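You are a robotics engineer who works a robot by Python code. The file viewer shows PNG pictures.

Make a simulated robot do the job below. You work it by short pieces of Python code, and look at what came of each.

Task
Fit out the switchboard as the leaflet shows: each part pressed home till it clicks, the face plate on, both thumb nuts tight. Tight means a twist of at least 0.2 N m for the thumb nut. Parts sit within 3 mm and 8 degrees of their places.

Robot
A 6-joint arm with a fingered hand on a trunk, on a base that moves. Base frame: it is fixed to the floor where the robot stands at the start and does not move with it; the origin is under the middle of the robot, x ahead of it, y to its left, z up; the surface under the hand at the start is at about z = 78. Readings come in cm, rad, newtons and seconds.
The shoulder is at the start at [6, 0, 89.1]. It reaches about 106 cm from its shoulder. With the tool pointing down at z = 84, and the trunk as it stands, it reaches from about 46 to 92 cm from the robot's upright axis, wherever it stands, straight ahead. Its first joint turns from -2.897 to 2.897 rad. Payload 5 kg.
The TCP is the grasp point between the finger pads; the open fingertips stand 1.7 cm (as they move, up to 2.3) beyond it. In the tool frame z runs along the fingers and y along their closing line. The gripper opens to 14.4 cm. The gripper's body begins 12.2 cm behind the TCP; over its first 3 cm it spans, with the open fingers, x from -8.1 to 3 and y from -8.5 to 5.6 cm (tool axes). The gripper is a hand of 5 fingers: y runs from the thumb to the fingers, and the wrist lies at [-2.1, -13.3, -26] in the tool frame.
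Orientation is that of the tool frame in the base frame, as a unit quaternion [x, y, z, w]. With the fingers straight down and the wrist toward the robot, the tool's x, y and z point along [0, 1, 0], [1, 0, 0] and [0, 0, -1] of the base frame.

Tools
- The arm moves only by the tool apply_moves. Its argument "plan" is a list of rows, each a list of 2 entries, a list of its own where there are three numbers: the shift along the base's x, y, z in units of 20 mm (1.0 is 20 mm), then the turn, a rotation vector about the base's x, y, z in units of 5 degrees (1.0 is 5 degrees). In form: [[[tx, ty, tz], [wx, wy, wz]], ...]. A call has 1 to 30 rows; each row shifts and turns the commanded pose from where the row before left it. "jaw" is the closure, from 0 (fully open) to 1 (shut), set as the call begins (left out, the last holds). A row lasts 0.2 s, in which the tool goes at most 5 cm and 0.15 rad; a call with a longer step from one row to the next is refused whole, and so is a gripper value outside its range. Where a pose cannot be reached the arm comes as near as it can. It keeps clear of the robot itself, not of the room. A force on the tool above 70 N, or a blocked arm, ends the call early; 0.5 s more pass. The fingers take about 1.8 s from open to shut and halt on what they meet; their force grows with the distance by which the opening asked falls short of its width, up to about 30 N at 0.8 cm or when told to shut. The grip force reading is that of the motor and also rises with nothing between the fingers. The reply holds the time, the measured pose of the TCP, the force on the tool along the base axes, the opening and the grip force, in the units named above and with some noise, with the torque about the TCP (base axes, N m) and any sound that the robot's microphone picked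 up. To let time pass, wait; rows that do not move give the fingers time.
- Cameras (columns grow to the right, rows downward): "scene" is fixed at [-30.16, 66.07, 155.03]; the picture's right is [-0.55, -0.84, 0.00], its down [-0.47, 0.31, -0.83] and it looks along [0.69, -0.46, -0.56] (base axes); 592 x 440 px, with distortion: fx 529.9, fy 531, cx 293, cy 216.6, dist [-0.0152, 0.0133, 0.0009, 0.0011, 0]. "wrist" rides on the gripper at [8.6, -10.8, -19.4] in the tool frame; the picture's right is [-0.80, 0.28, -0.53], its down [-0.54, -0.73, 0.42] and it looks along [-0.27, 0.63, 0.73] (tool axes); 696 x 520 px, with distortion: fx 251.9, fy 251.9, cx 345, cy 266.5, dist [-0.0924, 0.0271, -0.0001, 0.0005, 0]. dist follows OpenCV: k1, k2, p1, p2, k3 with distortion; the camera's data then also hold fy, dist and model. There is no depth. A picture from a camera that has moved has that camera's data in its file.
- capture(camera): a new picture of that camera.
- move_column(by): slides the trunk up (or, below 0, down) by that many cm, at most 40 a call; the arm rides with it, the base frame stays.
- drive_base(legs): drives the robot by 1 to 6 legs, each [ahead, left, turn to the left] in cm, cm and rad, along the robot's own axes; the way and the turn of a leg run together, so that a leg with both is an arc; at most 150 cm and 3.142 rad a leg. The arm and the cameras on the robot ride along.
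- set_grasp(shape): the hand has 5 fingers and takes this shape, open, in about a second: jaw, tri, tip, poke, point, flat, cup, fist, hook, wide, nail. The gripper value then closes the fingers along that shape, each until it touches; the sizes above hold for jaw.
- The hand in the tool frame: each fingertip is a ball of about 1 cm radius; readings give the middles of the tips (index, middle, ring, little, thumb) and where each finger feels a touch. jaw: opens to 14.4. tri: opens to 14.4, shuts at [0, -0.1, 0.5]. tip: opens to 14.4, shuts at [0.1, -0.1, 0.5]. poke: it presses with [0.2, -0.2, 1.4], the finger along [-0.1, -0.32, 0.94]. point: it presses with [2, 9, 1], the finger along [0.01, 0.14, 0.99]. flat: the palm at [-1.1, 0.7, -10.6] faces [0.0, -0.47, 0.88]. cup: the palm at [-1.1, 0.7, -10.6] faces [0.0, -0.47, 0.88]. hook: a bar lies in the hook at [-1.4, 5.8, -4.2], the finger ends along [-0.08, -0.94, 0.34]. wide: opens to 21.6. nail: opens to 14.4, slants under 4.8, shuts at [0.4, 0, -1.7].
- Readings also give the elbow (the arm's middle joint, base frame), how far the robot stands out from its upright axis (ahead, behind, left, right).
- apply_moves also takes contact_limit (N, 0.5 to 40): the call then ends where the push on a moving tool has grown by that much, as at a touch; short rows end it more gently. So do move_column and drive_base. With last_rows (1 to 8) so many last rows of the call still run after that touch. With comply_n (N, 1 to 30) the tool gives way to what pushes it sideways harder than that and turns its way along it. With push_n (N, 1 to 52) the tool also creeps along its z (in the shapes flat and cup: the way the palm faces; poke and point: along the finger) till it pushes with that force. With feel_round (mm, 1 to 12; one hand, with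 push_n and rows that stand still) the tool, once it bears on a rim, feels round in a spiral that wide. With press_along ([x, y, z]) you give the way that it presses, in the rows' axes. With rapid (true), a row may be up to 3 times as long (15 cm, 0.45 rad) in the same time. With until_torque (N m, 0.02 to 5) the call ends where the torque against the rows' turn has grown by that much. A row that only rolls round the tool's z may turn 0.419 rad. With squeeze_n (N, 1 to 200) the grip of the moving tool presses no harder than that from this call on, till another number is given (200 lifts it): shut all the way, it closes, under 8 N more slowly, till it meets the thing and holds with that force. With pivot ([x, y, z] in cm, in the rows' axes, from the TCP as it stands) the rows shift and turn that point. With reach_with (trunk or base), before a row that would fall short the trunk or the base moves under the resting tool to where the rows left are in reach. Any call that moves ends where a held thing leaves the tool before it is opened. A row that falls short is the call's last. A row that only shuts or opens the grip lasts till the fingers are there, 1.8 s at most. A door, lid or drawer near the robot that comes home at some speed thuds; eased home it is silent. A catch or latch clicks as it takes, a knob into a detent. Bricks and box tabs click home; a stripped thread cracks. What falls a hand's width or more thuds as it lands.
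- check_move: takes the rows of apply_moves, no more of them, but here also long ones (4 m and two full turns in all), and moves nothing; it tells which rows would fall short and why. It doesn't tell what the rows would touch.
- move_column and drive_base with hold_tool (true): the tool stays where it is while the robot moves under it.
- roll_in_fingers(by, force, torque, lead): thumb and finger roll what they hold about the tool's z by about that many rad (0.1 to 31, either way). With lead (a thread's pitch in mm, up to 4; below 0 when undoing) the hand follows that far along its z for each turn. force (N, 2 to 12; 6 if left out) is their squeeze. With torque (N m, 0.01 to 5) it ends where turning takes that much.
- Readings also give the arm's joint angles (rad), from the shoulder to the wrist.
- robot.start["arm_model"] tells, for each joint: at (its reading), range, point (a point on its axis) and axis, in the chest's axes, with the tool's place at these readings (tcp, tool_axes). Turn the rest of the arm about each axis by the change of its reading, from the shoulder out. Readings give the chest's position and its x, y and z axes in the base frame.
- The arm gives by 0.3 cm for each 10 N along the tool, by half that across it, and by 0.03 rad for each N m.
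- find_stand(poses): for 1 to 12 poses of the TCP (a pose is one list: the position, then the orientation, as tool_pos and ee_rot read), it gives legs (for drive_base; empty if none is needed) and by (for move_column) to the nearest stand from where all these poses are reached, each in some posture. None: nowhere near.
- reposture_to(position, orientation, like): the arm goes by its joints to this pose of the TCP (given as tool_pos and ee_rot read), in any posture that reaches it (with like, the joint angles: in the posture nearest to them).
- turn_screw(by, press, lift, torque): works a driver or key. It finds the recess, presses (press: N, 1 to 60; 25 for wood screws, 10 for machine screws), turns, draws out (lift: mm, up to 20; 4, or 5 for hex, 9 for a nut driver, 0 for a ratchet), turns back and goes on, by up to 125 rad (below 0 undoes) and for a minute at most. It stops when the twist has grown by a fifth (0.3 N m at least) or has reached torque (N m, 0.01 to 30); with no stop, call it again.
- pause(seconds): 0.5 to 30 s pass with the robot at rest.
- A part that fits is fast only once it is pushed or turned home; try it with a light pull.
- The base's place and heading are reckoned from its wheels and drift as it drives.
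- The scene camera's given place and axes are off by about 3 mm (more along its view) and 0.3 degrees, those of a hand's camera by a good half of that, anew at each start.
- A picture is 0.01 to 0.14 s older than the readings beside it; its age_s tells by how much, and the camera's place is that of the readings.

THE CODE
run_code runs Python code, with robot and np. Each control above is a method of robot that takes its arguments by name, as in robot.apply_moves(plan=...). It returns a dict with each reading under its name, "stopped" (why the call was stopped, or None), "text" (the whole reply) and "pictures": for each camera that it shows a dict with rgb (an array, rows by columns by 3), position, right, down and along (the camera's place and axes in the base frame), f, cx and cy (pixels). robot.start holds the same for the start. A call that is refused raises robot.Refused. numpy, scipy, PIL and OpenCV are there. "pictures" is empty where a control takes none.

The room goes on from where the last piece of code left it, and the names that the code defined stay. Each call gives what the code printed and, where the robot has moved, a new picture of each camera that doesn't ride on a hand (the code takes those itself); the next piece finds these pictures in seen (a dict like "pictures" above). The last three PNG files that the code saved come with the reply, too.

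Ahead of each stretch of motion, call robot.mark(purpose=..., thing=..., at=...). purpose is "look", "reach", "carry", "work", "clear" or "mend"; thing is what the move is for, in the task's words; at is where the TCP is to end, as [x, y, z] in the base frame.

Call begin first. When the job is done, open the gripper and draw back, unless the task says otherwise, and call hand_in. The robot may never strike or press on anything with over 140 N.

Request:
begin()

```text
The code runs in /workdir/runs/start0.
clock: 0.0
tool_pos: [52.26, -13.28, 107.9]
ee_rot: [0.707, 0.708, 0.0, 0.0]
wrist_force: [-0.2, -0.1, 0.3]
moment: [0.04, -0.01, 0.02]
width: 14.37
grip_force: 0.0
shape: jaw
fingertips: [[0.86, 8.08, 0.46], [-1.56, 8.21, 0.56], [-3.85, 8.28, 0.04], [-6.19, 8.02, -2.55], [0.0, -8.25, 0.25]]
joint angles: [0.438, -0.218, 0.0, 1.646, -0.089, 1.333, -0.859]
elbow: [2.36, 1.59, 124.39]
trunk travel left (down, up): [-30.0, 29.0]
robot x, y, heading: [-0.0, 0.05, -0.0]
stands out: [63.0, 31.9, 31.9, 31.9]
chest position: [-0.05, 0.1, 89.08]
chest axes: [[1.0, 0.0, -0.0004], [0.0, 1.0, -0.0001], [0.0004, 0.0001, 1.0]]
at 0 s; pictures: scene
```

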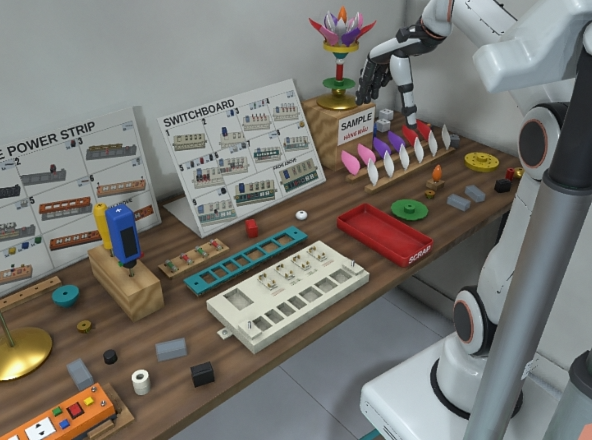

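```python
import cv2, json
from PIL import Image
print(robot.start.keys())
print(robot.start['arm_model'])
def cap(c):
    r=robot.capture(camera=c); return r['pictures'][c]
def save(img,name,scale=1,box=None):
    a=img['rgb'] if isinstance(img,dict) else img
    if box: a=a[box[1]:box[3],box[0]:box[2]]
    if scale!=1: a=cv2.resize(a,None,fx=scale,fy=scale,interpolation=cv2.INTER_CUBIC)
    Image.fromarray(a).save(name)
s0=cap('scene'); w0=cap('wrist')
print({k:v for k,v in s0.items() if k!='rgb'})
print({k:v for k,v in w0.items() if k!='rgb'})
save(s0,'s0.png',2.5); save(w0,'w0.png',2); save(s0,'s0c.png',5,(150,70,380,360))
```

```text
dict_keys(['stopped', 'text', 'clock', 'tool_pos', 'ee_rot', 'wrist_force', 'moment', 'width', 'grip_force', 'shape', 'fingertips', 'joint angles', 'elbow', 'trunk travel left (down, up)', 'robot x, y, heading', 'stands out', 'chest position', 'chest axes', 'pictures', 'arm_model'])
{'at': [0.43825, -0.21747, 0.0, 1.64654, -0.08884, 1.33326, -0.85783], 'range': [[-2.86234, 2.86234], [-1.46608, 2.05949], [0.0, 0.0], [0.03491, 2.56563], [-2.86234, 2.86234], [-2.86234, 2.86234], [-3.00197, 3.00197]], 'point': [[5.97, -0.01, -17.14], [5.96, -0.01, 0.03], [3.89, 0.96, 10.39], [2.5, 1.6, 35.41], [13.76, -3.68, 41.14], [38.77, -15.4, 45.09], [42.98, -15.4, 39.5]], 'axis': [[0.0004, 0.0001, -1.0], [0.4244, 0.9055, 0.0003], [0.0, 0.0, 0.0], [0.4244, 0.9055, 0.0003], [0.8964, -0.4201, 0.1416], [0.8242, 0.5663, -0.005], [0.6021, -0.0001, -0.7985]], 'slides': [False, False, False, False, False, False, False], 'tcp': [52.11, -13.27, 19.08], 'tool_axes': [[0.0001, 1.0, 0.0], [1.0, -0.0001, 0.0003], [0.0003, 0.0, -1.0]]}
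{'position': array([-30.16,  66.07, 155.03]), 'right': array([-0.5494, -0.8356,  0.    ]), 'down': array([-0.4658,  0.3063, -0.8302]), 'along': array([ 0.6937, -0.4561, -0.5575]), 'f': 529.9, 'cx': 293.0, 'cy': 216.6, 'fy': 531.0, 'dist': array([-0.0152,  0.0133,  0.0009,  0.0011,  0.    ]), 'model': 'radial', 'age_s': 0.049}
{'position': array([ 41.41,  -4.43, 127.62]), 'right': array([ 0.2833, -0.7964,  0.5344]), 'down': array([-0.7268, -0.5419, -0.4223]), 'along': array([ 0.6258, -0.2687, -0.7322]), 'f': 251.9, 'cx': 345.0, 'cy': 266.5, 'fy': 251.9, 'dist': array([-0.0924,  0.0271, -0.0001,  0.0005,  0.    ]), 'model': 'radial', 'age_s': 0.039}
at 0 s; pictures: s0.png, w0.png, s0c.png
```

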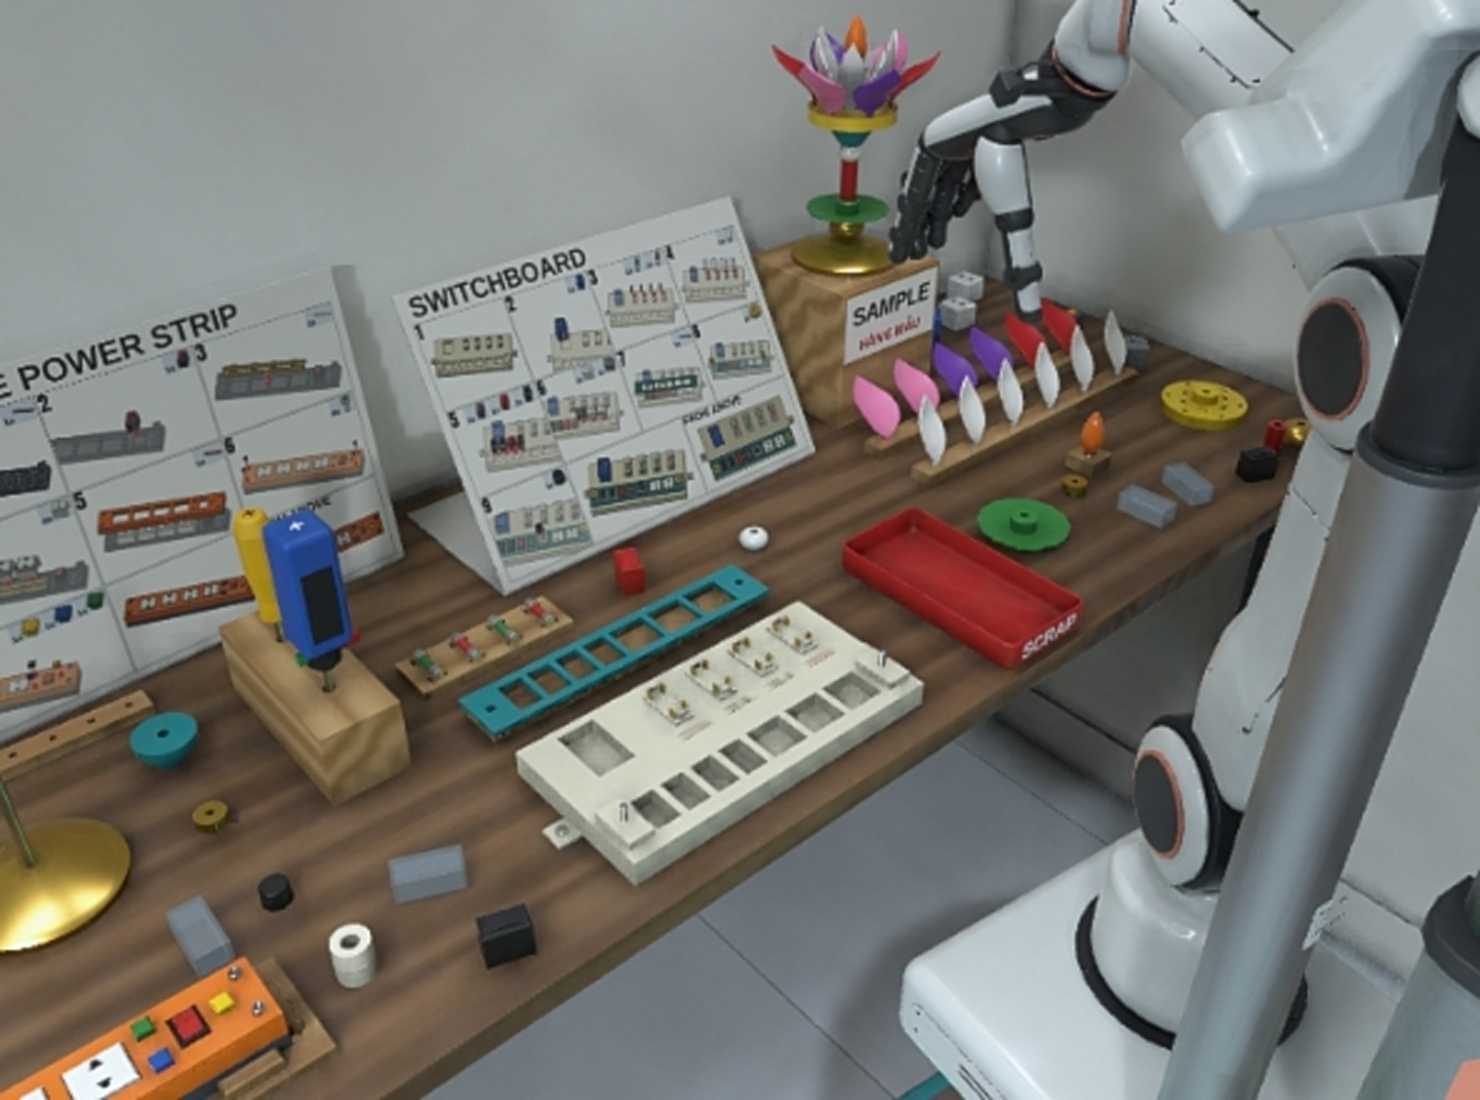

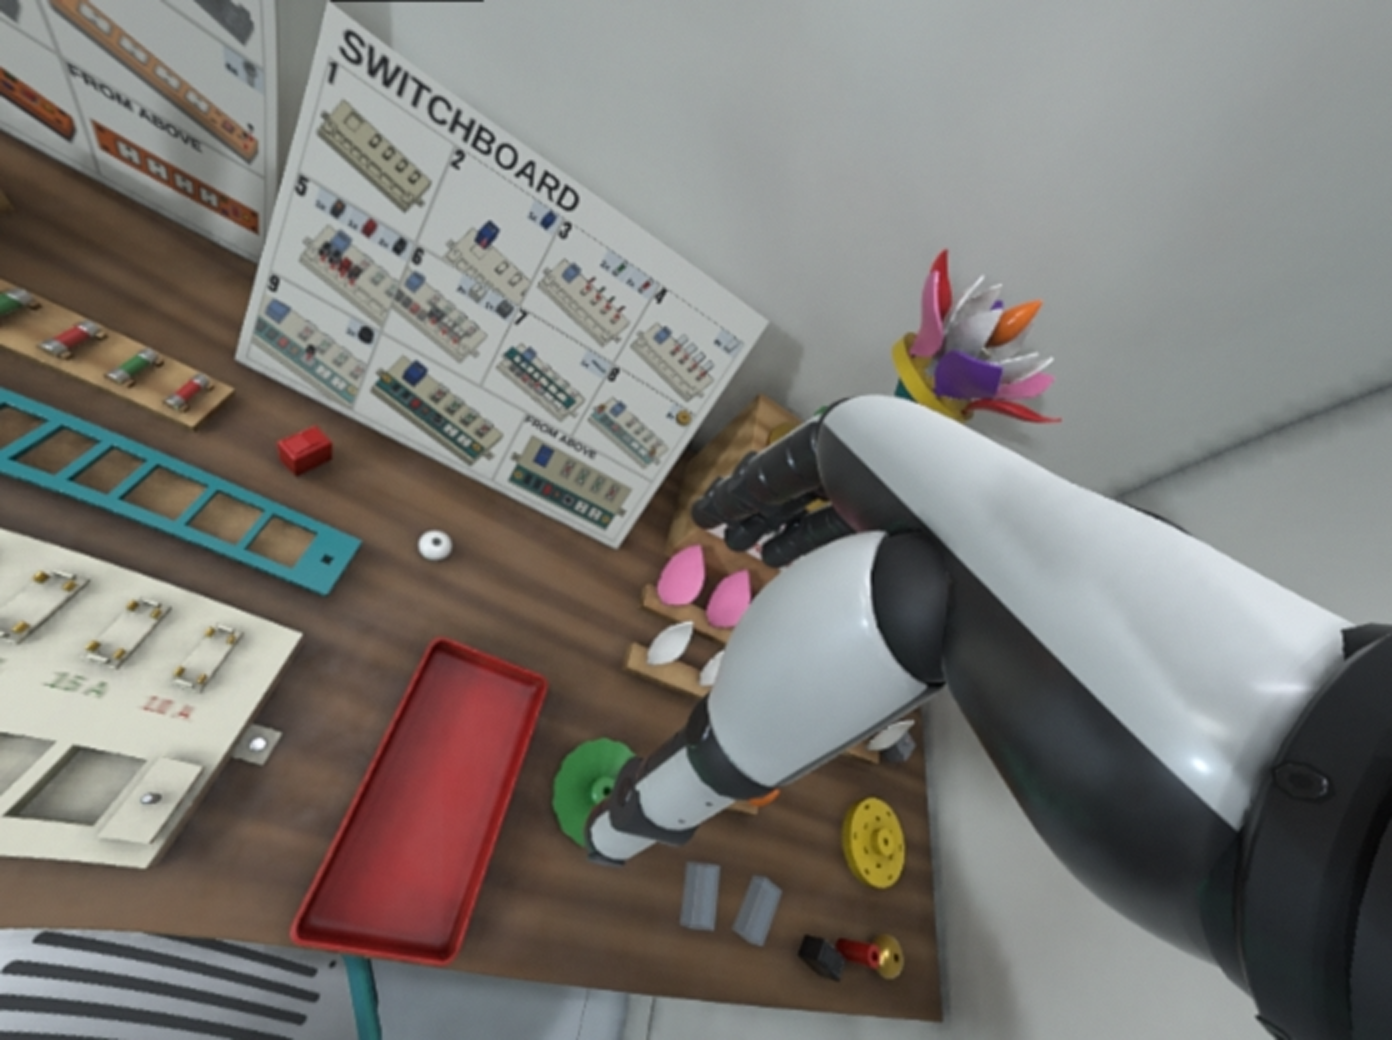

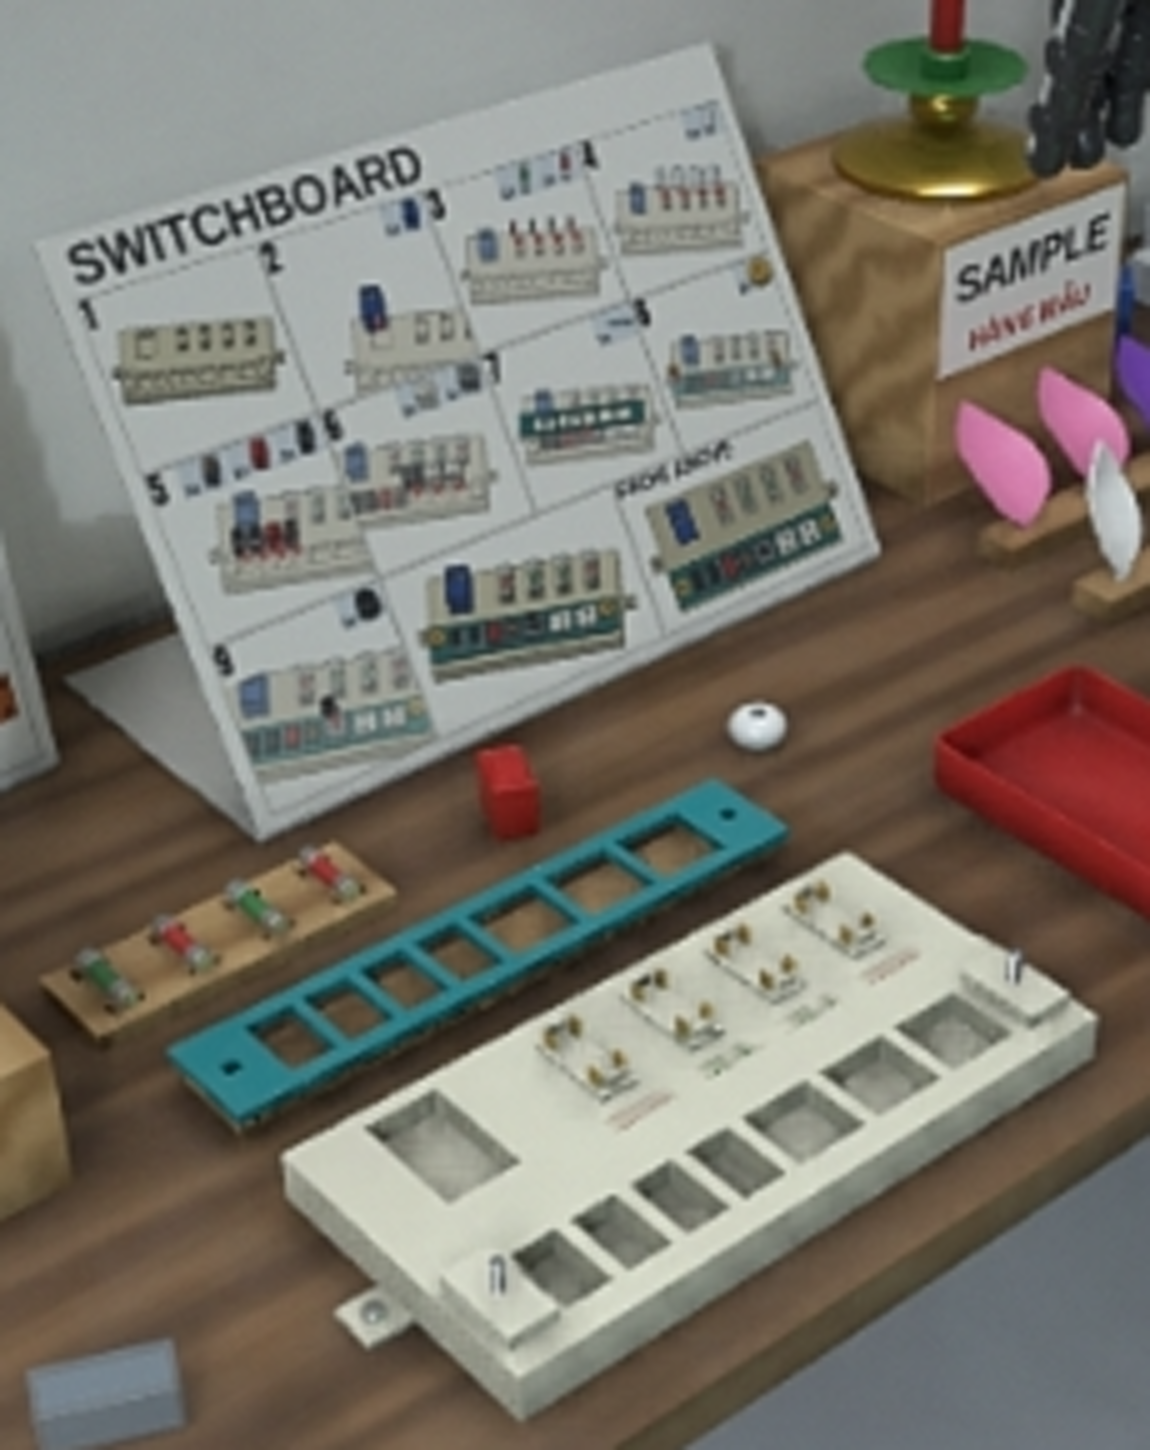

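```python
from scipy.spatial.transform import Rotation as Rot
def KD(p):
    return np.array([[p['f'],0,p['cx']],[0,p.get('fy',p['f']),p['cy']],[0,0,1.]]), np.array(p['dist'],float)
def Rc(p):
    M=np.array([p['right'],p['down'],p['along']],float)
    U,S,V=np.linalg.svd(M); return U@V
def proj(p,P):
    P=np.atleast_2d(np.array(P,float)); K,D=KD(p)
    X=(P-p['position'])@Rc(p).T
    x=X[:,0]/X[:,2]; y=X[:,1]/X[:,2]; r2=x*x+y*y
    k=1+D[0]*r2+D[1]*r2*r2+D[4]*r2**3
    xd=x*k+2*D[2]*x*y+D[3]*(r2+2*x*x); yd=y*k+D[2]*(r2+2*y*y)+2*D[3]*x*y
    uv=np.stack([K[0,0]*xd+K[0,2],K[1,1]*yd+K[1,2]],1)
    uv[X[:,2]<=0.5]=-1e4
    return uv
def ray(p,uv):
    K,D=KD(p); uv=np.atleast_2d(np.array(uv,float))
    n=cv2.undistortPointsIter(uv.reshape(-1,1,2),K,D,None,None,(3,100,1e-10)).reshape(-1,2)
    d=np.c_[n,np.ones(len(n))]@Rc(p); return d/np.linalg.norm(d,axis=1,keepdims=True)
def onz(p,uv,z):
    d=ray(p,uv); t=(z-p['position'][2])/d[:,2]; return p['position']+d*t[:,None]
def tri(obs):
    A=np.zeros((3,3)); b=np.zeros(3)
    for p,uv in obs:
        d=ray(p,uv)[0]; M=np.eye(3)-np.outer(d,d); A+=M; b+=M@p['position']
    X=np.linalg.solve(A,b); return X,[np.round(proj(p,X)[0]-uv,1).tolist() for p,uv in obs]
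def capn(c,n=6):
    ps=[cap(c) for i in range(n)]
    p=dict(ps[-1]); p['rgb']=np.clip(np.mean([q['rgb'].astype(float) for q in ps],0)+.5,0,255).astype(np.uint8)
    for k in ['position','right','down','along']: p[k]=np.mean([q[k] for q in ps],0)
    return p
def ortho(p,x0,x1,y0,y1,z,res=20,grid=0,name=None):
    # picture: up = +x, left = +y
    xs=np.arange(x1,x0,-1/res); ys=np.arange(y1,y0,-1/res)
    X,Y=np.meshgrid(xs,ys,indexing='ij')
    uv=proj(p,np.c_[X.ravel(),Y.ravel(),np.full(X.size,z)]).astype(np.float32)
    im=cv2.remap(p['rgb'],uv[:,0].reshape(X.shape),uv[:,1].reshape(X.shape),cv2.INTER_CUBIC)
    if grid:
        ov=im.copy()
        for x in np.arange(np.ceil(x0/grid)*grid,x1,grid):
            r=int(round((x1-x)*res)); cv2.line(ov,(0,r),(im.shape[1],r),(255,255,0),1)
        for y in np.arange(np.ceil(y0/grid)*grid,y1,grid):
            c=int(round((y1-y)*res)); cv2.line(ov,(c,0),(c,im.shape[0]),(255,255,0),1)
        im=cv2.addWeighted(im,.75,ov,.25,0)
        for x in np.arange(np.ceil(x0/grid)*grid,x1,grid):
            r=int(round((x1-x)*res)); cv2.putText(im,'%g'%round(x,2),(0,r-2),0,.45,(0,255,255),1)
        for y in np.arange(np.ceil(y0/grid)*grid,y1,grid):
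            c=int(round((y1-y)*res)); cv2.putText(im,'%g'%round(y,2),(c+2,12),0,.45,(0,255,255),1)
    if name: Image.fromarray(im).save(name)
    return im
s0=capn('scene',12); w0=capn('wrist',12)
ortho(s0,20,95,-70,75,78,10,10,'a.png')
ortho(w0,20,95,-70,75,78,10,10,'b.png')
save(w0,'c.png',5,(110,0,390,280))
print(robot.capture(camera='scene')['text'])
```

```text
taken
at 0 s; pictures: a.png, b.png, c.png
```

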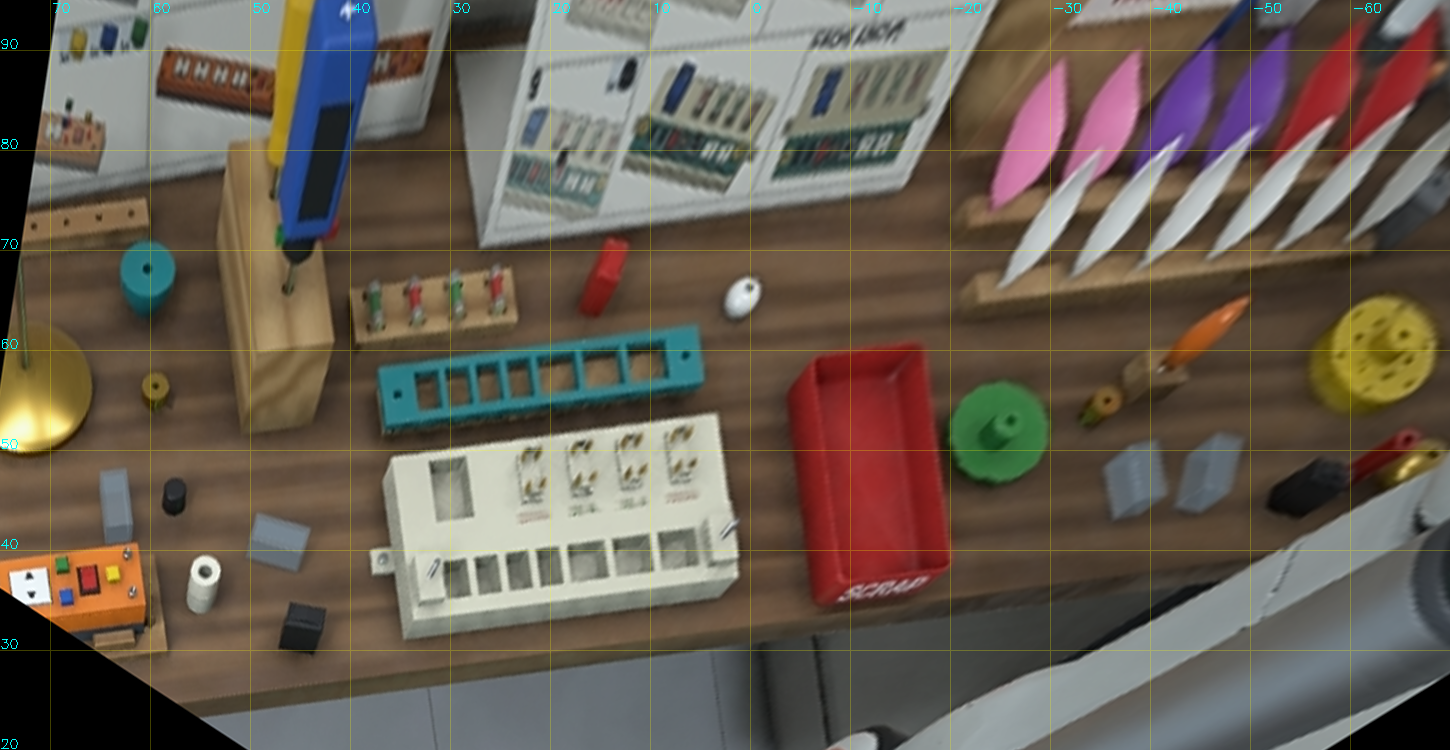

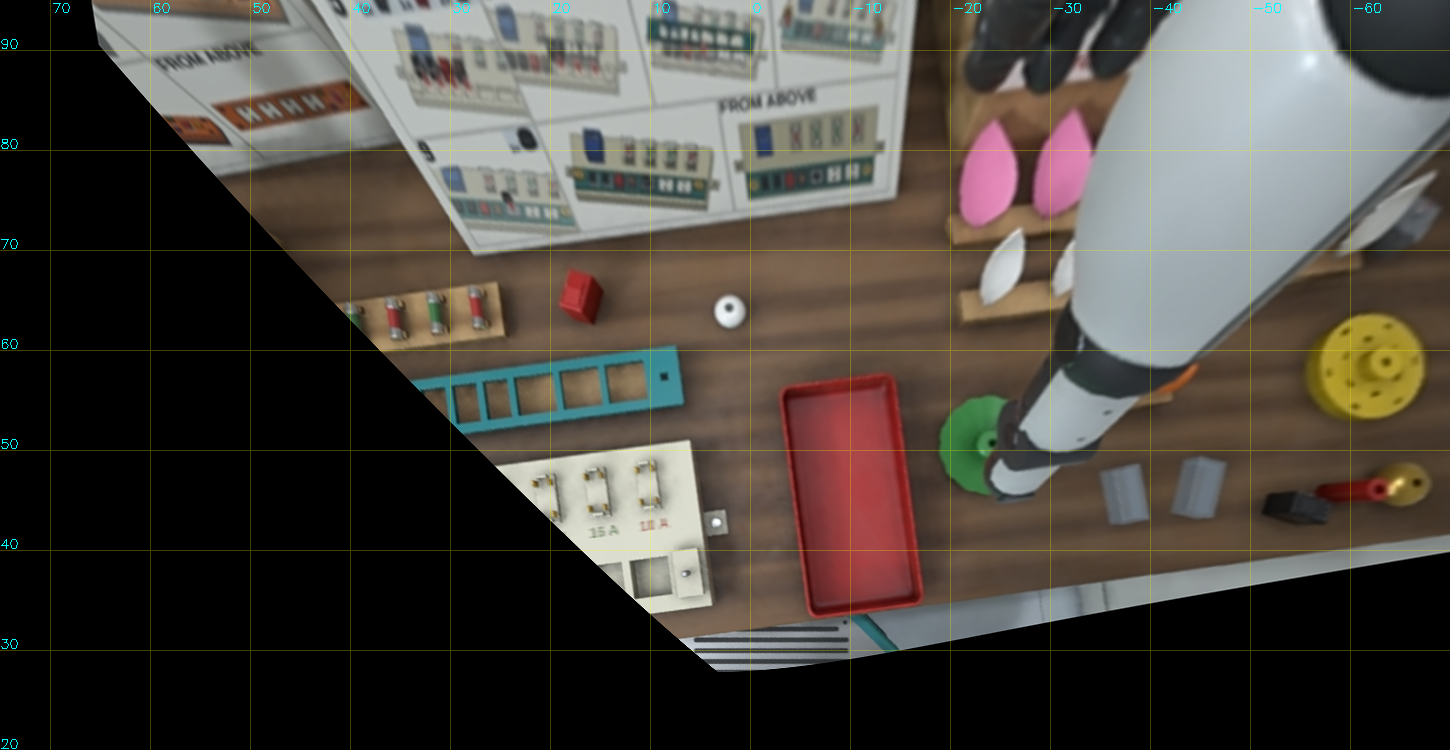

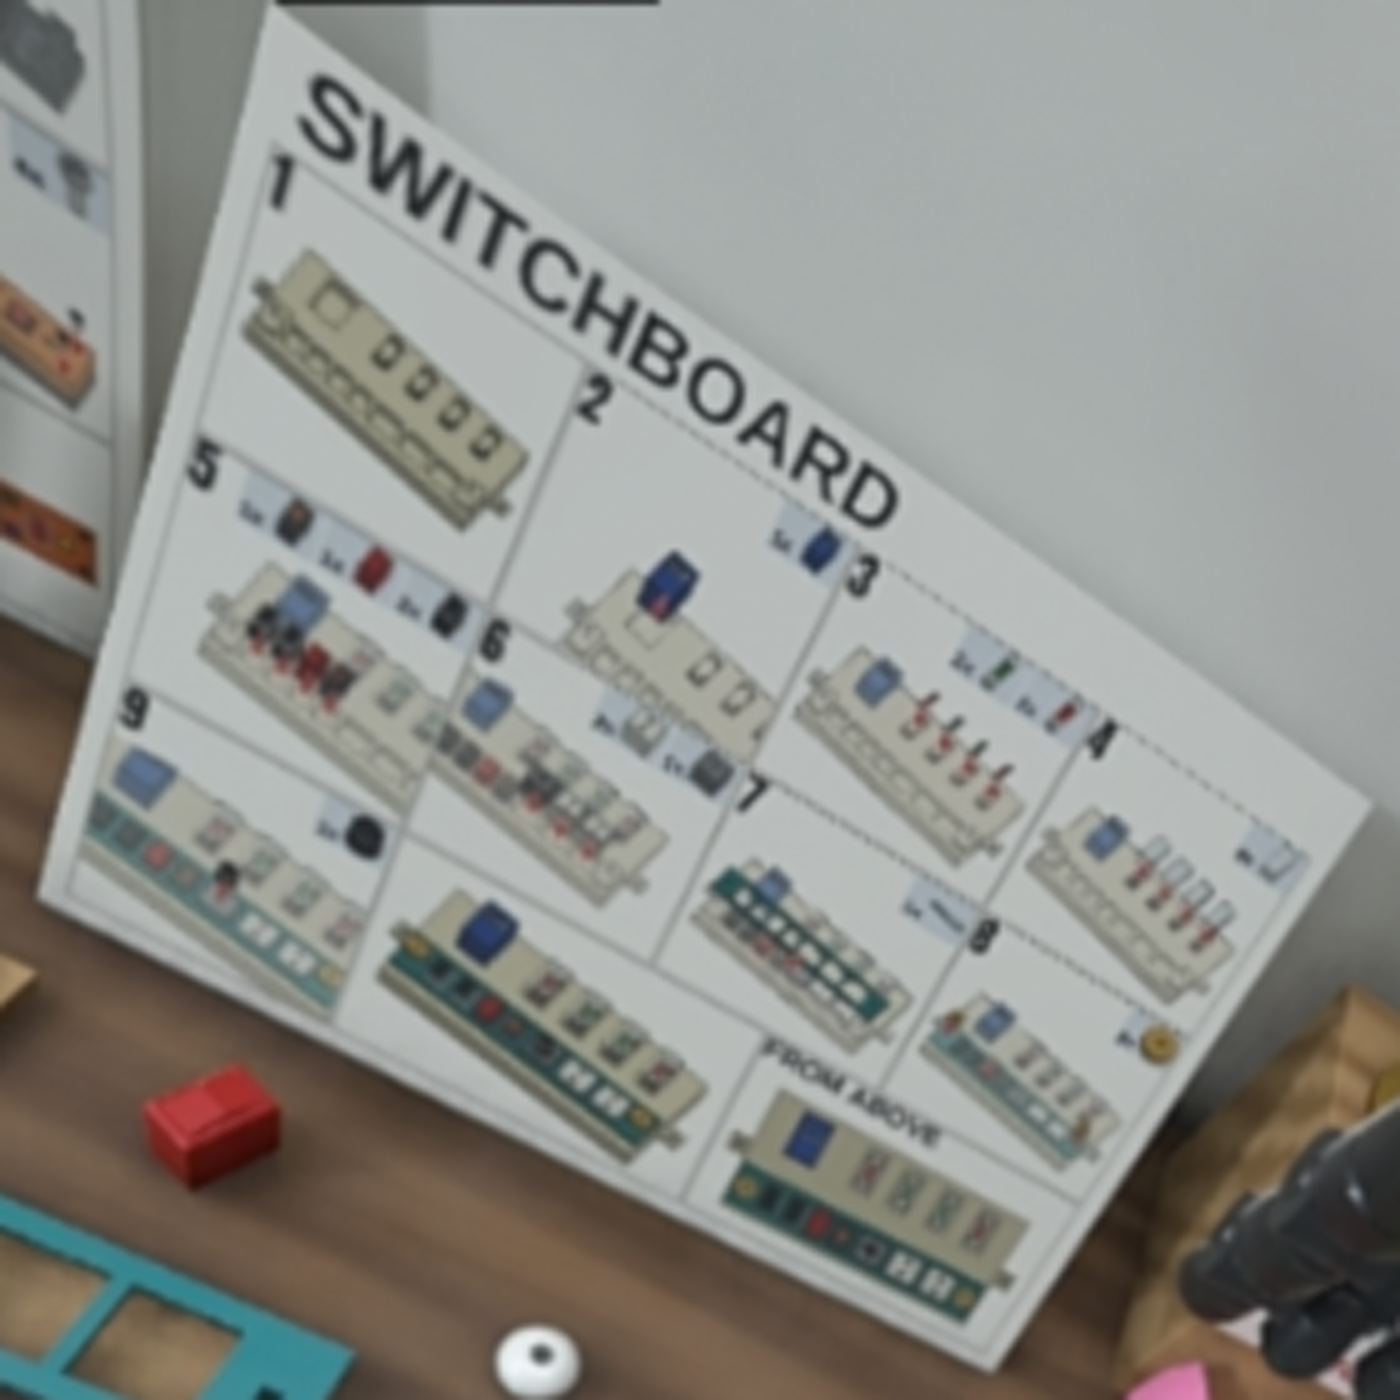

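```python
save(s0,'a.png',7,(330,80,540,230))
save(w0,'b.png',6,(300,330,500,520))
save(s0,'c.png',6,(0,280,240,440))
```

```text
at 0 s; pictures: a.png, b.png, c.png
```

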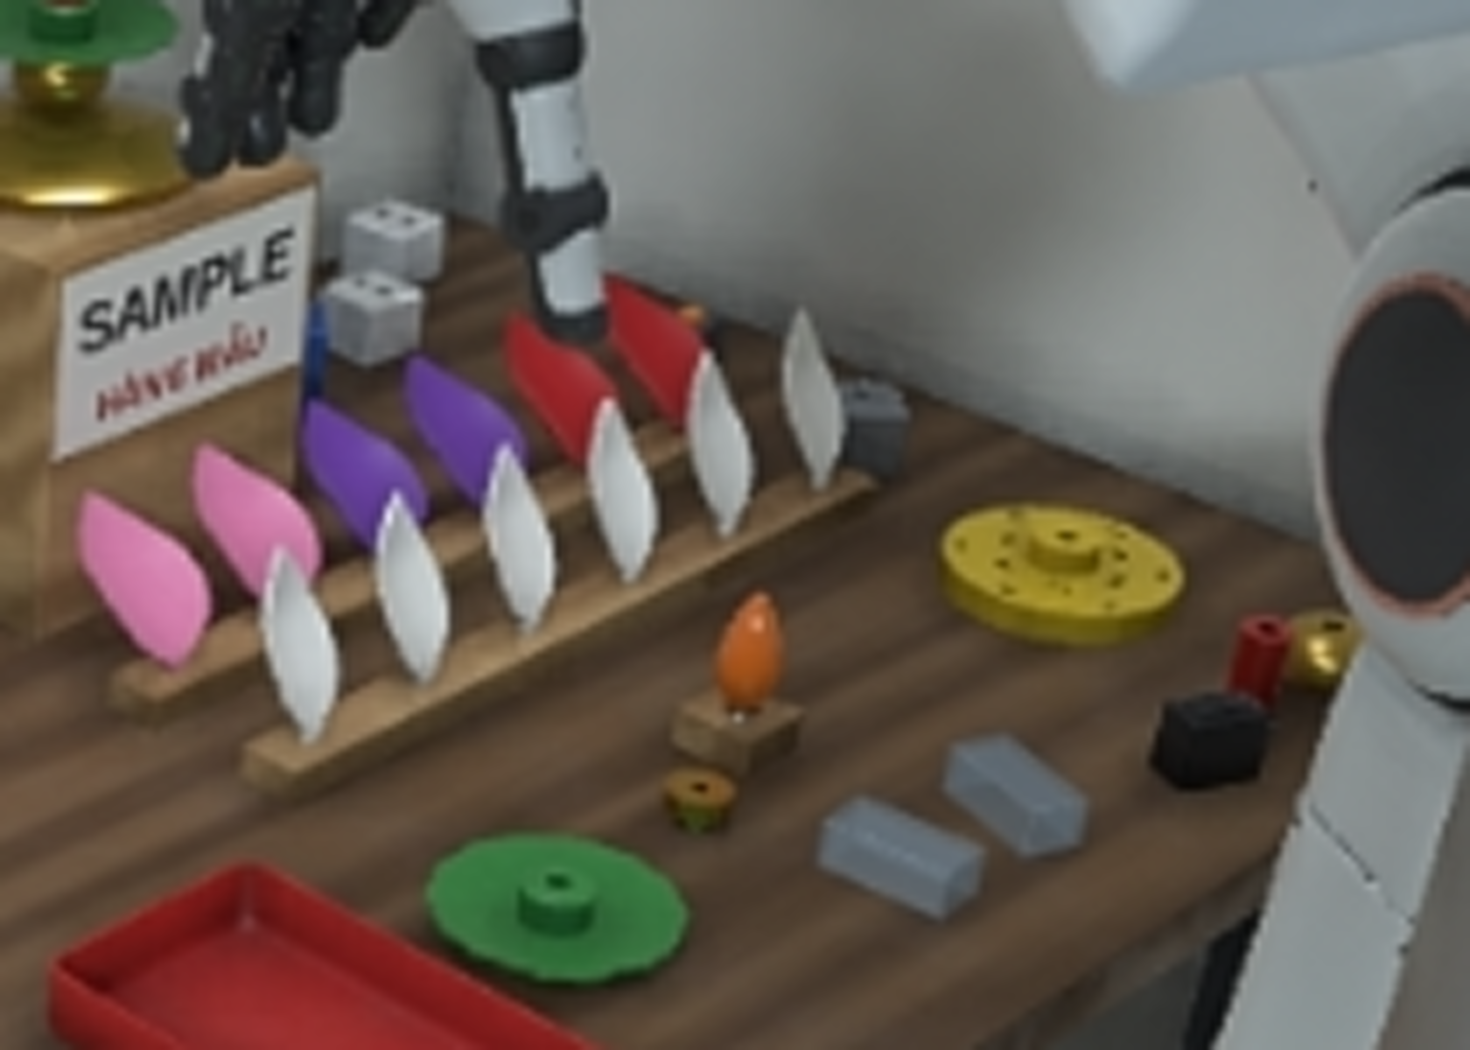

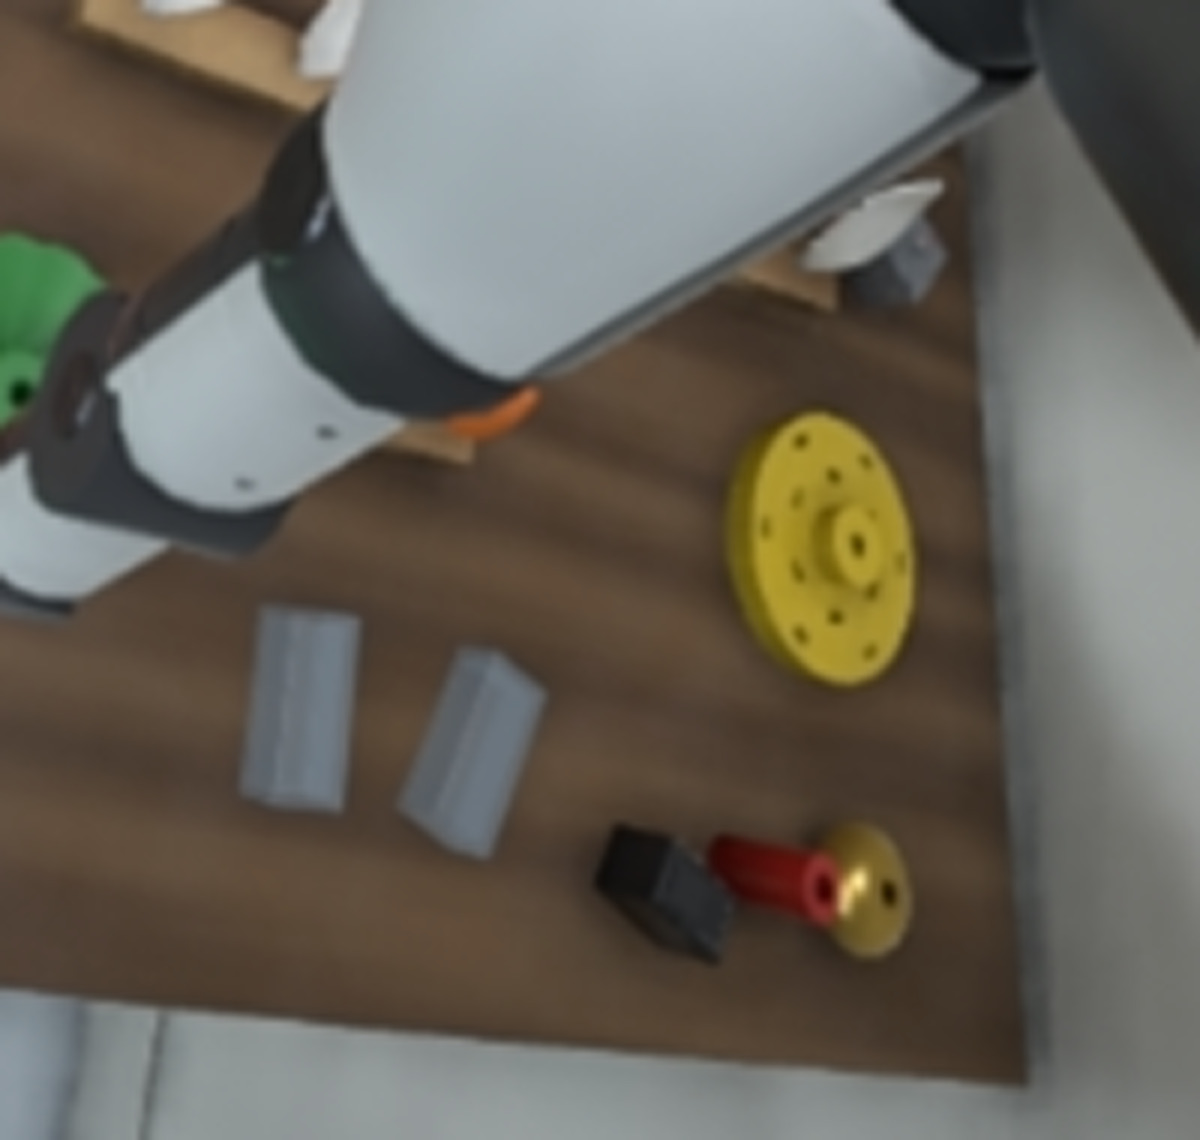

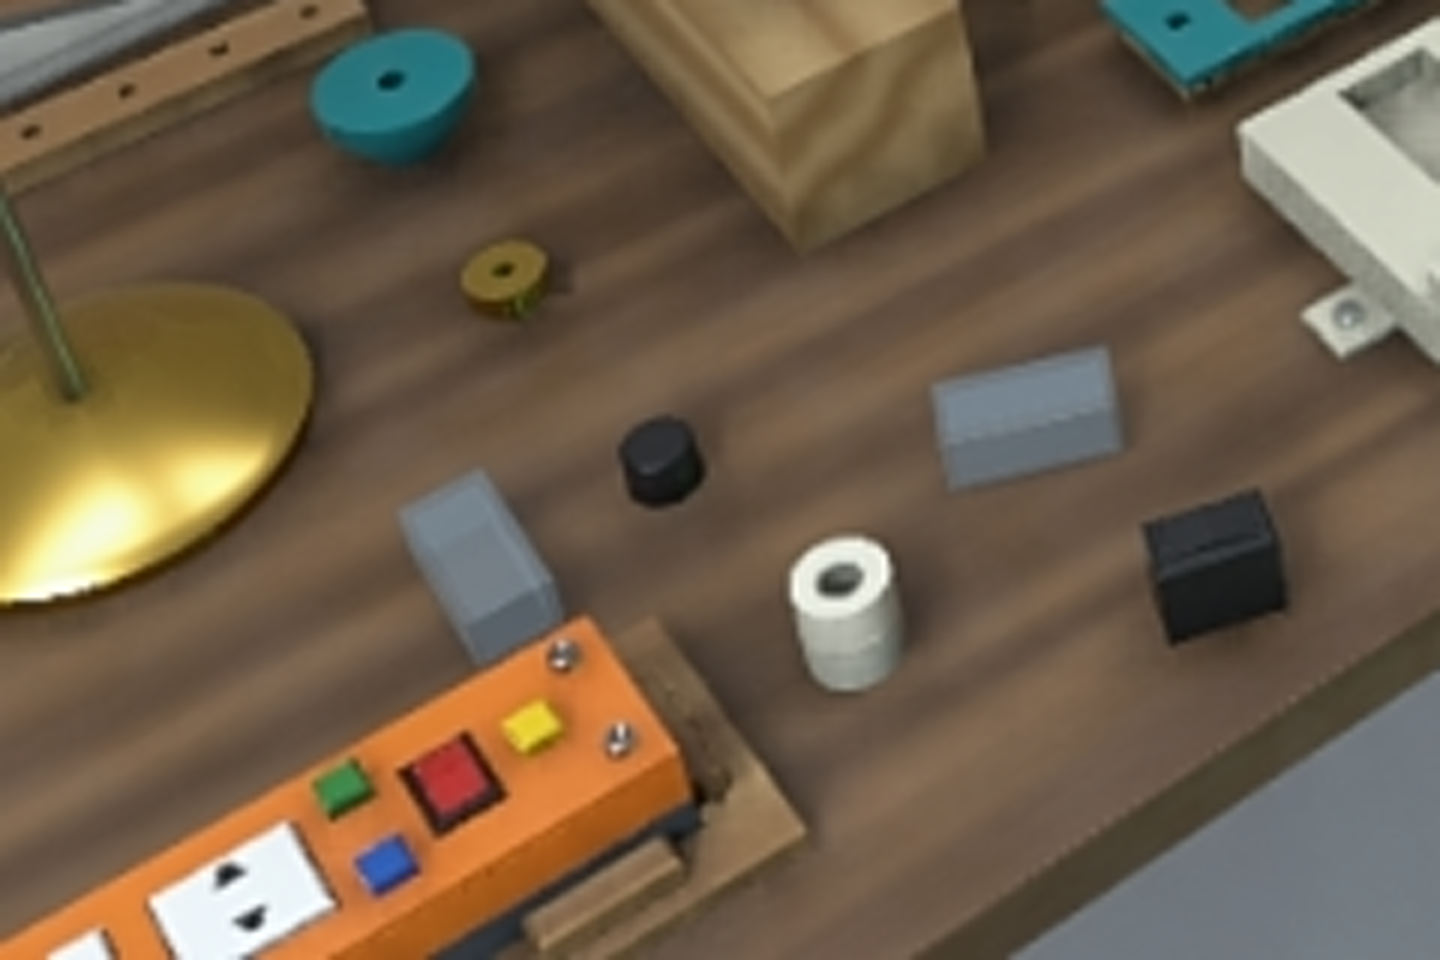

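```python
np.set_printoptions(precision=2,suppress=True,linewidth=160)
def S7(u,v): return (330+(u+.5)/7-.5,80+(v+.5)/7-.5)
def S5(u,v): return (150+(u+.5)/5-.5,70+(v+.5)/5-.5)
def S25(u,v): return ((u+.5)/2.5-.5,(v+.5)/2.5-.5)
def W2(u,v): return ((u+.5)/2-.5,(v+.5)/2-.5)
def W6(u,v): return (300+(u+.5)/6-.5,330+(v+.5)/6-.5)
def W5(u,v): return (110+(u+.5)/5-.5,(v+.5)/5-.5)
for n,a,b in [('leaf BL',S5(260,838),W5(38,897)),('leaf BR',S5(880,552),W5(994,1372)),('leaf TL',S5(36,243),W5(272,3)),('leaf TR',S5(708,42),W5(1374,803)),
  ('board corner',S5(845,852),W2(302,634)),('plate hole',S5(729,815),W2(327,559)),('stud',S5(1015,953),W2(147,799)),('bead',S5(758,712),W5(541,1353)),
  ('yellow',S7(1067,537),W6(857,545)),('red tube',S7(1268,628),W6(824,889)),('green',S7(558,882),W6(20,392)),('flame',S25(857,15),W2(1042,303)),('petal',S7(801,308),W6(943,183)),('dimmer',S7(868,392),W6(922,243))]:
    print(n,*tri([(s0,a),(w0,b)]))
for n,a,z in [('sock1',S7(394,215),81),('sock2',S7(374,286),81),('breaker',S7(315,310),82),('lamp',S7(692,315),81.5),('corner',S7(452,212),78),('right wall',S7(1330,548),78),('box FL',S7(35,632),78),('box FR',S7(297,490),78),('back wall',S25(400,505),78)]:
    print(n,onz(s0,a,z))
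print('table corner',onz(w0,W6(1028,1084),78),onz(w0,W6(965,160),78),onz(w0,W6(0,988),78))
print(onz(s0,[S25(310,1098),S25(1280,500)],78))
```

```text
leaf BL [69.29 27.27 78.77] [[0.4, 0.4], [0.0, -0.7]]
leaf BR [ 74.86 -14.34  78.97] [[0.5, 0.3], [-0.0, -0.7]]
leaf TL [ 84.12  29.13 104.86] [[0.3, 0.7], [0.2, -1.4]]
leaf TR [ 90.09 -12.45 104.76] [[0.2, 0.6], [0.5, -0.8]]
board corner [50.57  5.6  80.72] [[0.6, 0.2], [-0.1, -1.0]]
plate hole [56.78  8.11 80.15] [[0.3, 0.2], [-0.0, -0.6]]
stud [38.07  5.57 83.01] [[0.6, 0.1], [-0.1, -1.1]]
bead [63.38  1.94 80.24] [[0.4, 0.2], [-0.0, -0.6]]
yellow [ 57.72 -59.87  81.13] [[-0.1, 0.1], [0.1, 0.1]]
red tube [ 45.61 -56.92  83.13] [[-0.1, 0.1], [0.2, 0.1]]
green [ 50.33 -23.18  80.41] [[0.1, -0.0], [-0.1, -0.2]]
flame [ 88.92 -28.27 122.34] [[-0.2, 0.3], [0.6, -0.1]]
petal [ 70.45 -55.56  88.07] [[-0.0, 0.0], [0.0, 0.0]]
dimmer [ 71.43 -62.25  81.9 ] [[-0.2, 0.1], [0.3, 0.2]]
sock1 [[100.6  -59.63  81.  ]]
sock2 [[ 94.41 -52.83  81.  ]]
breaker [[ 92.14 -46.98  82.  ]]
lamp [[ 82.62 -62.53  81.5 ]]
corner [[104.52 -67.58  78.  ]]
right wall [[ 54.29 -74.27  78.  ]]
box FL [[ 79.82 -21.17  78.  ]]
box FR [[ 83.97 -39.34  78.  ]]
back wall [[91.75 29.42 78.  ]]
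table corner [[ 42.41 -75.36  78.  ]] [[ 79.91 -70.31  78.  ]] [[ 36.17 -29.91  78.  ]]
[[ 27.19  61.01  78.  ]
 [ 39.72 -51.61  78.  ]]
at 0 s; pictures: none, as the robot has not moved
```

```python
AM=robot.start['arm_model']
AT=np.array(AM['at']); PT=np.array(AM['point']); AX=np.array(AM['axis']); RNG=np.array(AM['range'])
TCP0=np.array(AM['tcp']); TA0=np.array(AM['tool_axes']).T
JI=[0,1,3,4,5,6]
for j in JI: AX[j]/=np.linalg.norm(AX[j])
def rotm(a,t):
    K=np.array([[0,-a[2],a[1]],[a[2],0,-a[0]],[-a[1],a[0],0]]); return np.eye(3)+np.sin(t)*K+(1-np.cos(t))*K@K
def fk(q,full=False):
    R=np.eye(3); t=np.zeros(3); pts=[]; axs=[]
    for j in range(7):
        pts.append(R@PT[j]+t); axs.append(R@AX[j])
        if j==2: continue
        Rj=rotm(AX[j],q[j]-AT[j]); t=t+R@(PT[j]-Rj@PT[j]); R=R@Rj
    if full: return R@TCP0+t,R@TA0,np.array(pts),np.array(axs)
    return R@TCP0+t,R@TA0
def ik(p,R,q0,it=60):
    q=np.array(q0,float)
    for i in range(it):
        pp,RR,pts,axs=fk(q,True)
        e=np.r_[p-pp,30*Rot.from_matrix(R@RR.T).as_rotvec()]
        if np.linalg.norm(e)<1e-3: break
        J=np.array([np.r_[np.cross(axs[j],pp-pts[j]),30*axs[j]] for j in JI]).T
        dq=J.T@np.linalg.solve(J@J.T+0.5*np.eye(6),e); m=np.abs(dq).max()
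        if m>.3: dq*=.3/m
        q[JI]+=dq; q=np.clip(q,RNG[:,0],RNG[:,1])
    return q,np.linalg.norm(e)
ch=np.array(robot.start['chest position'])
_,_,pts,axs=fk(AT,True)
im=cv2.resize(s0['rgb'],None,fx=2.5,fy=2.5,interpolation=cv2.INTER_CUBIC)
def dr(im,p,P,s,col=(255,0,0),off=(0,0),lab=None):
    for i,uv in enumerate(proj(p,P)):
        c=tuple(((uv-off+.5)*s-.5).round().astype(int)); cv2.circle(im,c,4,col,-1)
        cv2.putText(im,str(i) if lab is None else lab,(c[0]+5,c[1]),0,.6,col,2)
dr(im,s0,pts+ch,2.5); dr(im,s0,[[0,0,z] for z in range(0,100,10)],2.5,(0,255,0))
dr(im,s0,[[32*np.cos(a),32*np.sin(a),25] for a in np.arange(0,6.28,.4)],2.5,(0,0,255))
R0=Rot.from_quat(robot.start['ee_rot']).as_matrix()
dr(im,s0,np.array(robot.start['fingertips'])@R0.T+robot.start['tool_pos'],2.5,(255,255,0))
Image.fromarray(im).save('a.png')
print(proj(s0,pts+ch))
```

```text
[[477.32 383.8 ]
 [496.58 318.97]
 [517.1  282.04]
 [567.96 143.41]
 [530.15  69.28]
 [458.15  -0.93]
 [436.57  25.58]]
at 0 s; pictures: a.png
```

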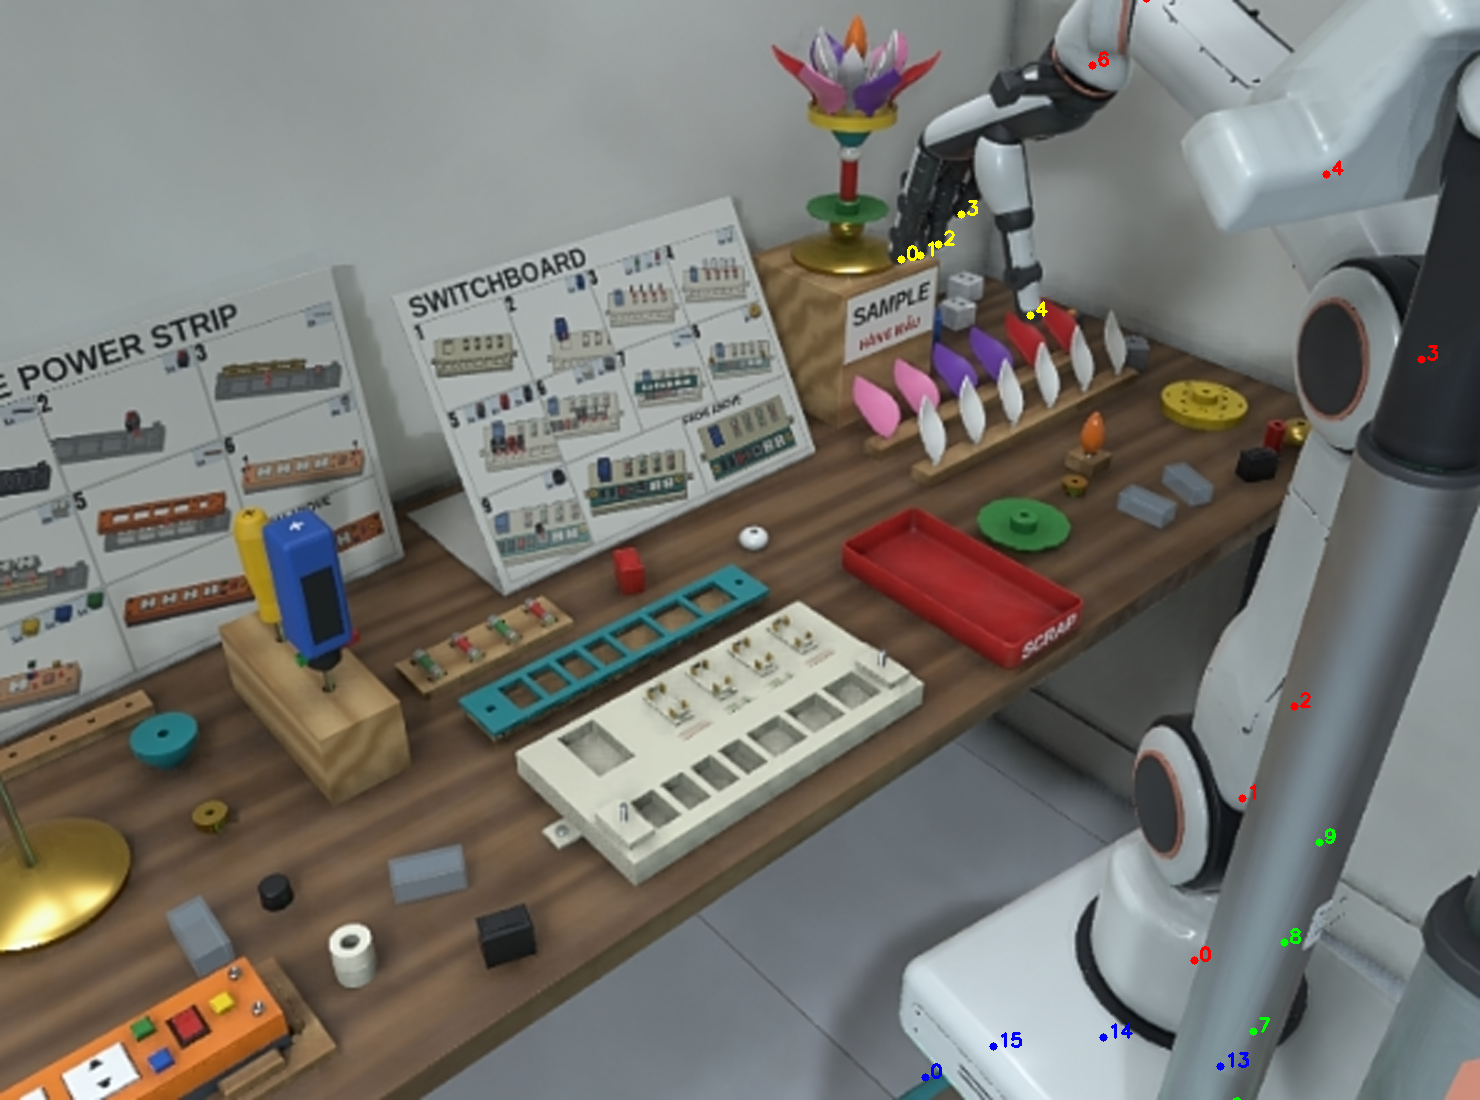

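```python
for z in [66,68,70,72]:
    print(z,onz(s0,[S25(912,968),S25(1110,842),S25(1010,1098),S25(1085,945),S25(1395,930)],z).round(1).tolist())
TH=np.radians(7.4)
def T2B(u,v,z=0): return np.array([u*np.cos(TH)-v*np.sin(TH),u*np.sin(TH)+v*np.cos(TH),z])
def B2T(p):
    p=np.array(p,float); return np.stack([p[...,0]*np.cos(TH)+p[...,1]*np.sin(TH),-p[...,0]*np.sin(TH)+p[...,1]*np.cos(TH),p[...,2]],-1)
RD=np.array([[0,1,0],[1,0,0],[0,0,-1.]]).T
def Rz(a): return rotm(np.array([0,0,1.]),a)
def RT(yawdeg): return Rz(TH+np.radians(yawdeg))@RD   # yaw relative to the table's depth axis
def pose(p,R): return list(map(float,p))+list(map(float,Rot.from_matrix(R).as_quat()))
print(robot.find_stand(poses=[pose(T2B(86,-57,82),RT(0)),pose(T2B(49,24,84),RT(0))])['text'])
print(robot.find_stand(poses=[pose(T2B(93,-71,81),RT(-20)),pose(T2B(49,24,84),RT(0))])['text'])
print(robot.find_stand(poses=[pose(T2B(39,27,83),RT(0)),pose(T2B(39,1,83),RT(0)),pose(T2B(66,31,80),RT(90)),pose(T2B(51,57,80),RT(0)),pose(T2B(37,-58,80),RT(0))])['text'])
print(B2T(onz(w0,[W6(1028,1084),W6(965,160),W6(0,988),W2(0,928),W2(290,942)],78.2)))
print(B2T(onz(s0,[S25(310,1098),S25(1280,500),S25(700,862),S25(1000,675)],78.2)))
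```

```text
66 [[20.6, 15.2, 66.0], [21.5, -8.6, 66.0], [7.6, 16.7, 66.0], [14.5, 1.7, 66.0], [1.3, -21.2, 66.0]]
68 [[19.5, 16.4, 68.0], [20.3, -6.9, 68.0], [6.7, 17.8, 68.0], [13.5, 3.2, 68.0], [0.6, -19.2, 68.0]]
70 [[18.4, 17.5, 70.0], [19.2, -5.2, 70.0], [5.9, 18.9, 70.0], [12.5, 4.6, 70.0], [-0.1, -17.3, 70.0]]
72 [[17.2, 18.6, 72.0], [18.0, -3.5, 72.0], [5.0, 20.0, 72.0], [11.5, 6.1, 72.0], [-0.8, -15.3, 72.0]]
legs: [[22.5, -22.5, 0.0]]
by: 0.0
legs: [[30.0, -30.0, 0.0]]
by: 0.0
legs: [[15.0, 0.0, 0.0], [0.0, 0.0, -0.262]]
by: -10.0
[[ 32.39 -79.91  78.2 ]
 [ 70.07 -79.74  78.2 ]
 [ 32.05 -34.22  78.2 ]
 [ 31.87   3.09  78.2 ]
 [ 32.16 -10.48  78.2 ]]
[[ 34.67  57.04  78.2 ]
 [ 32.61 -55.97  78.2 ]
 [ 33.76  25.29  78.2 ]
 [ 33.25  -9.51  78.2 ]]
at 0 s; pictures: scene
```

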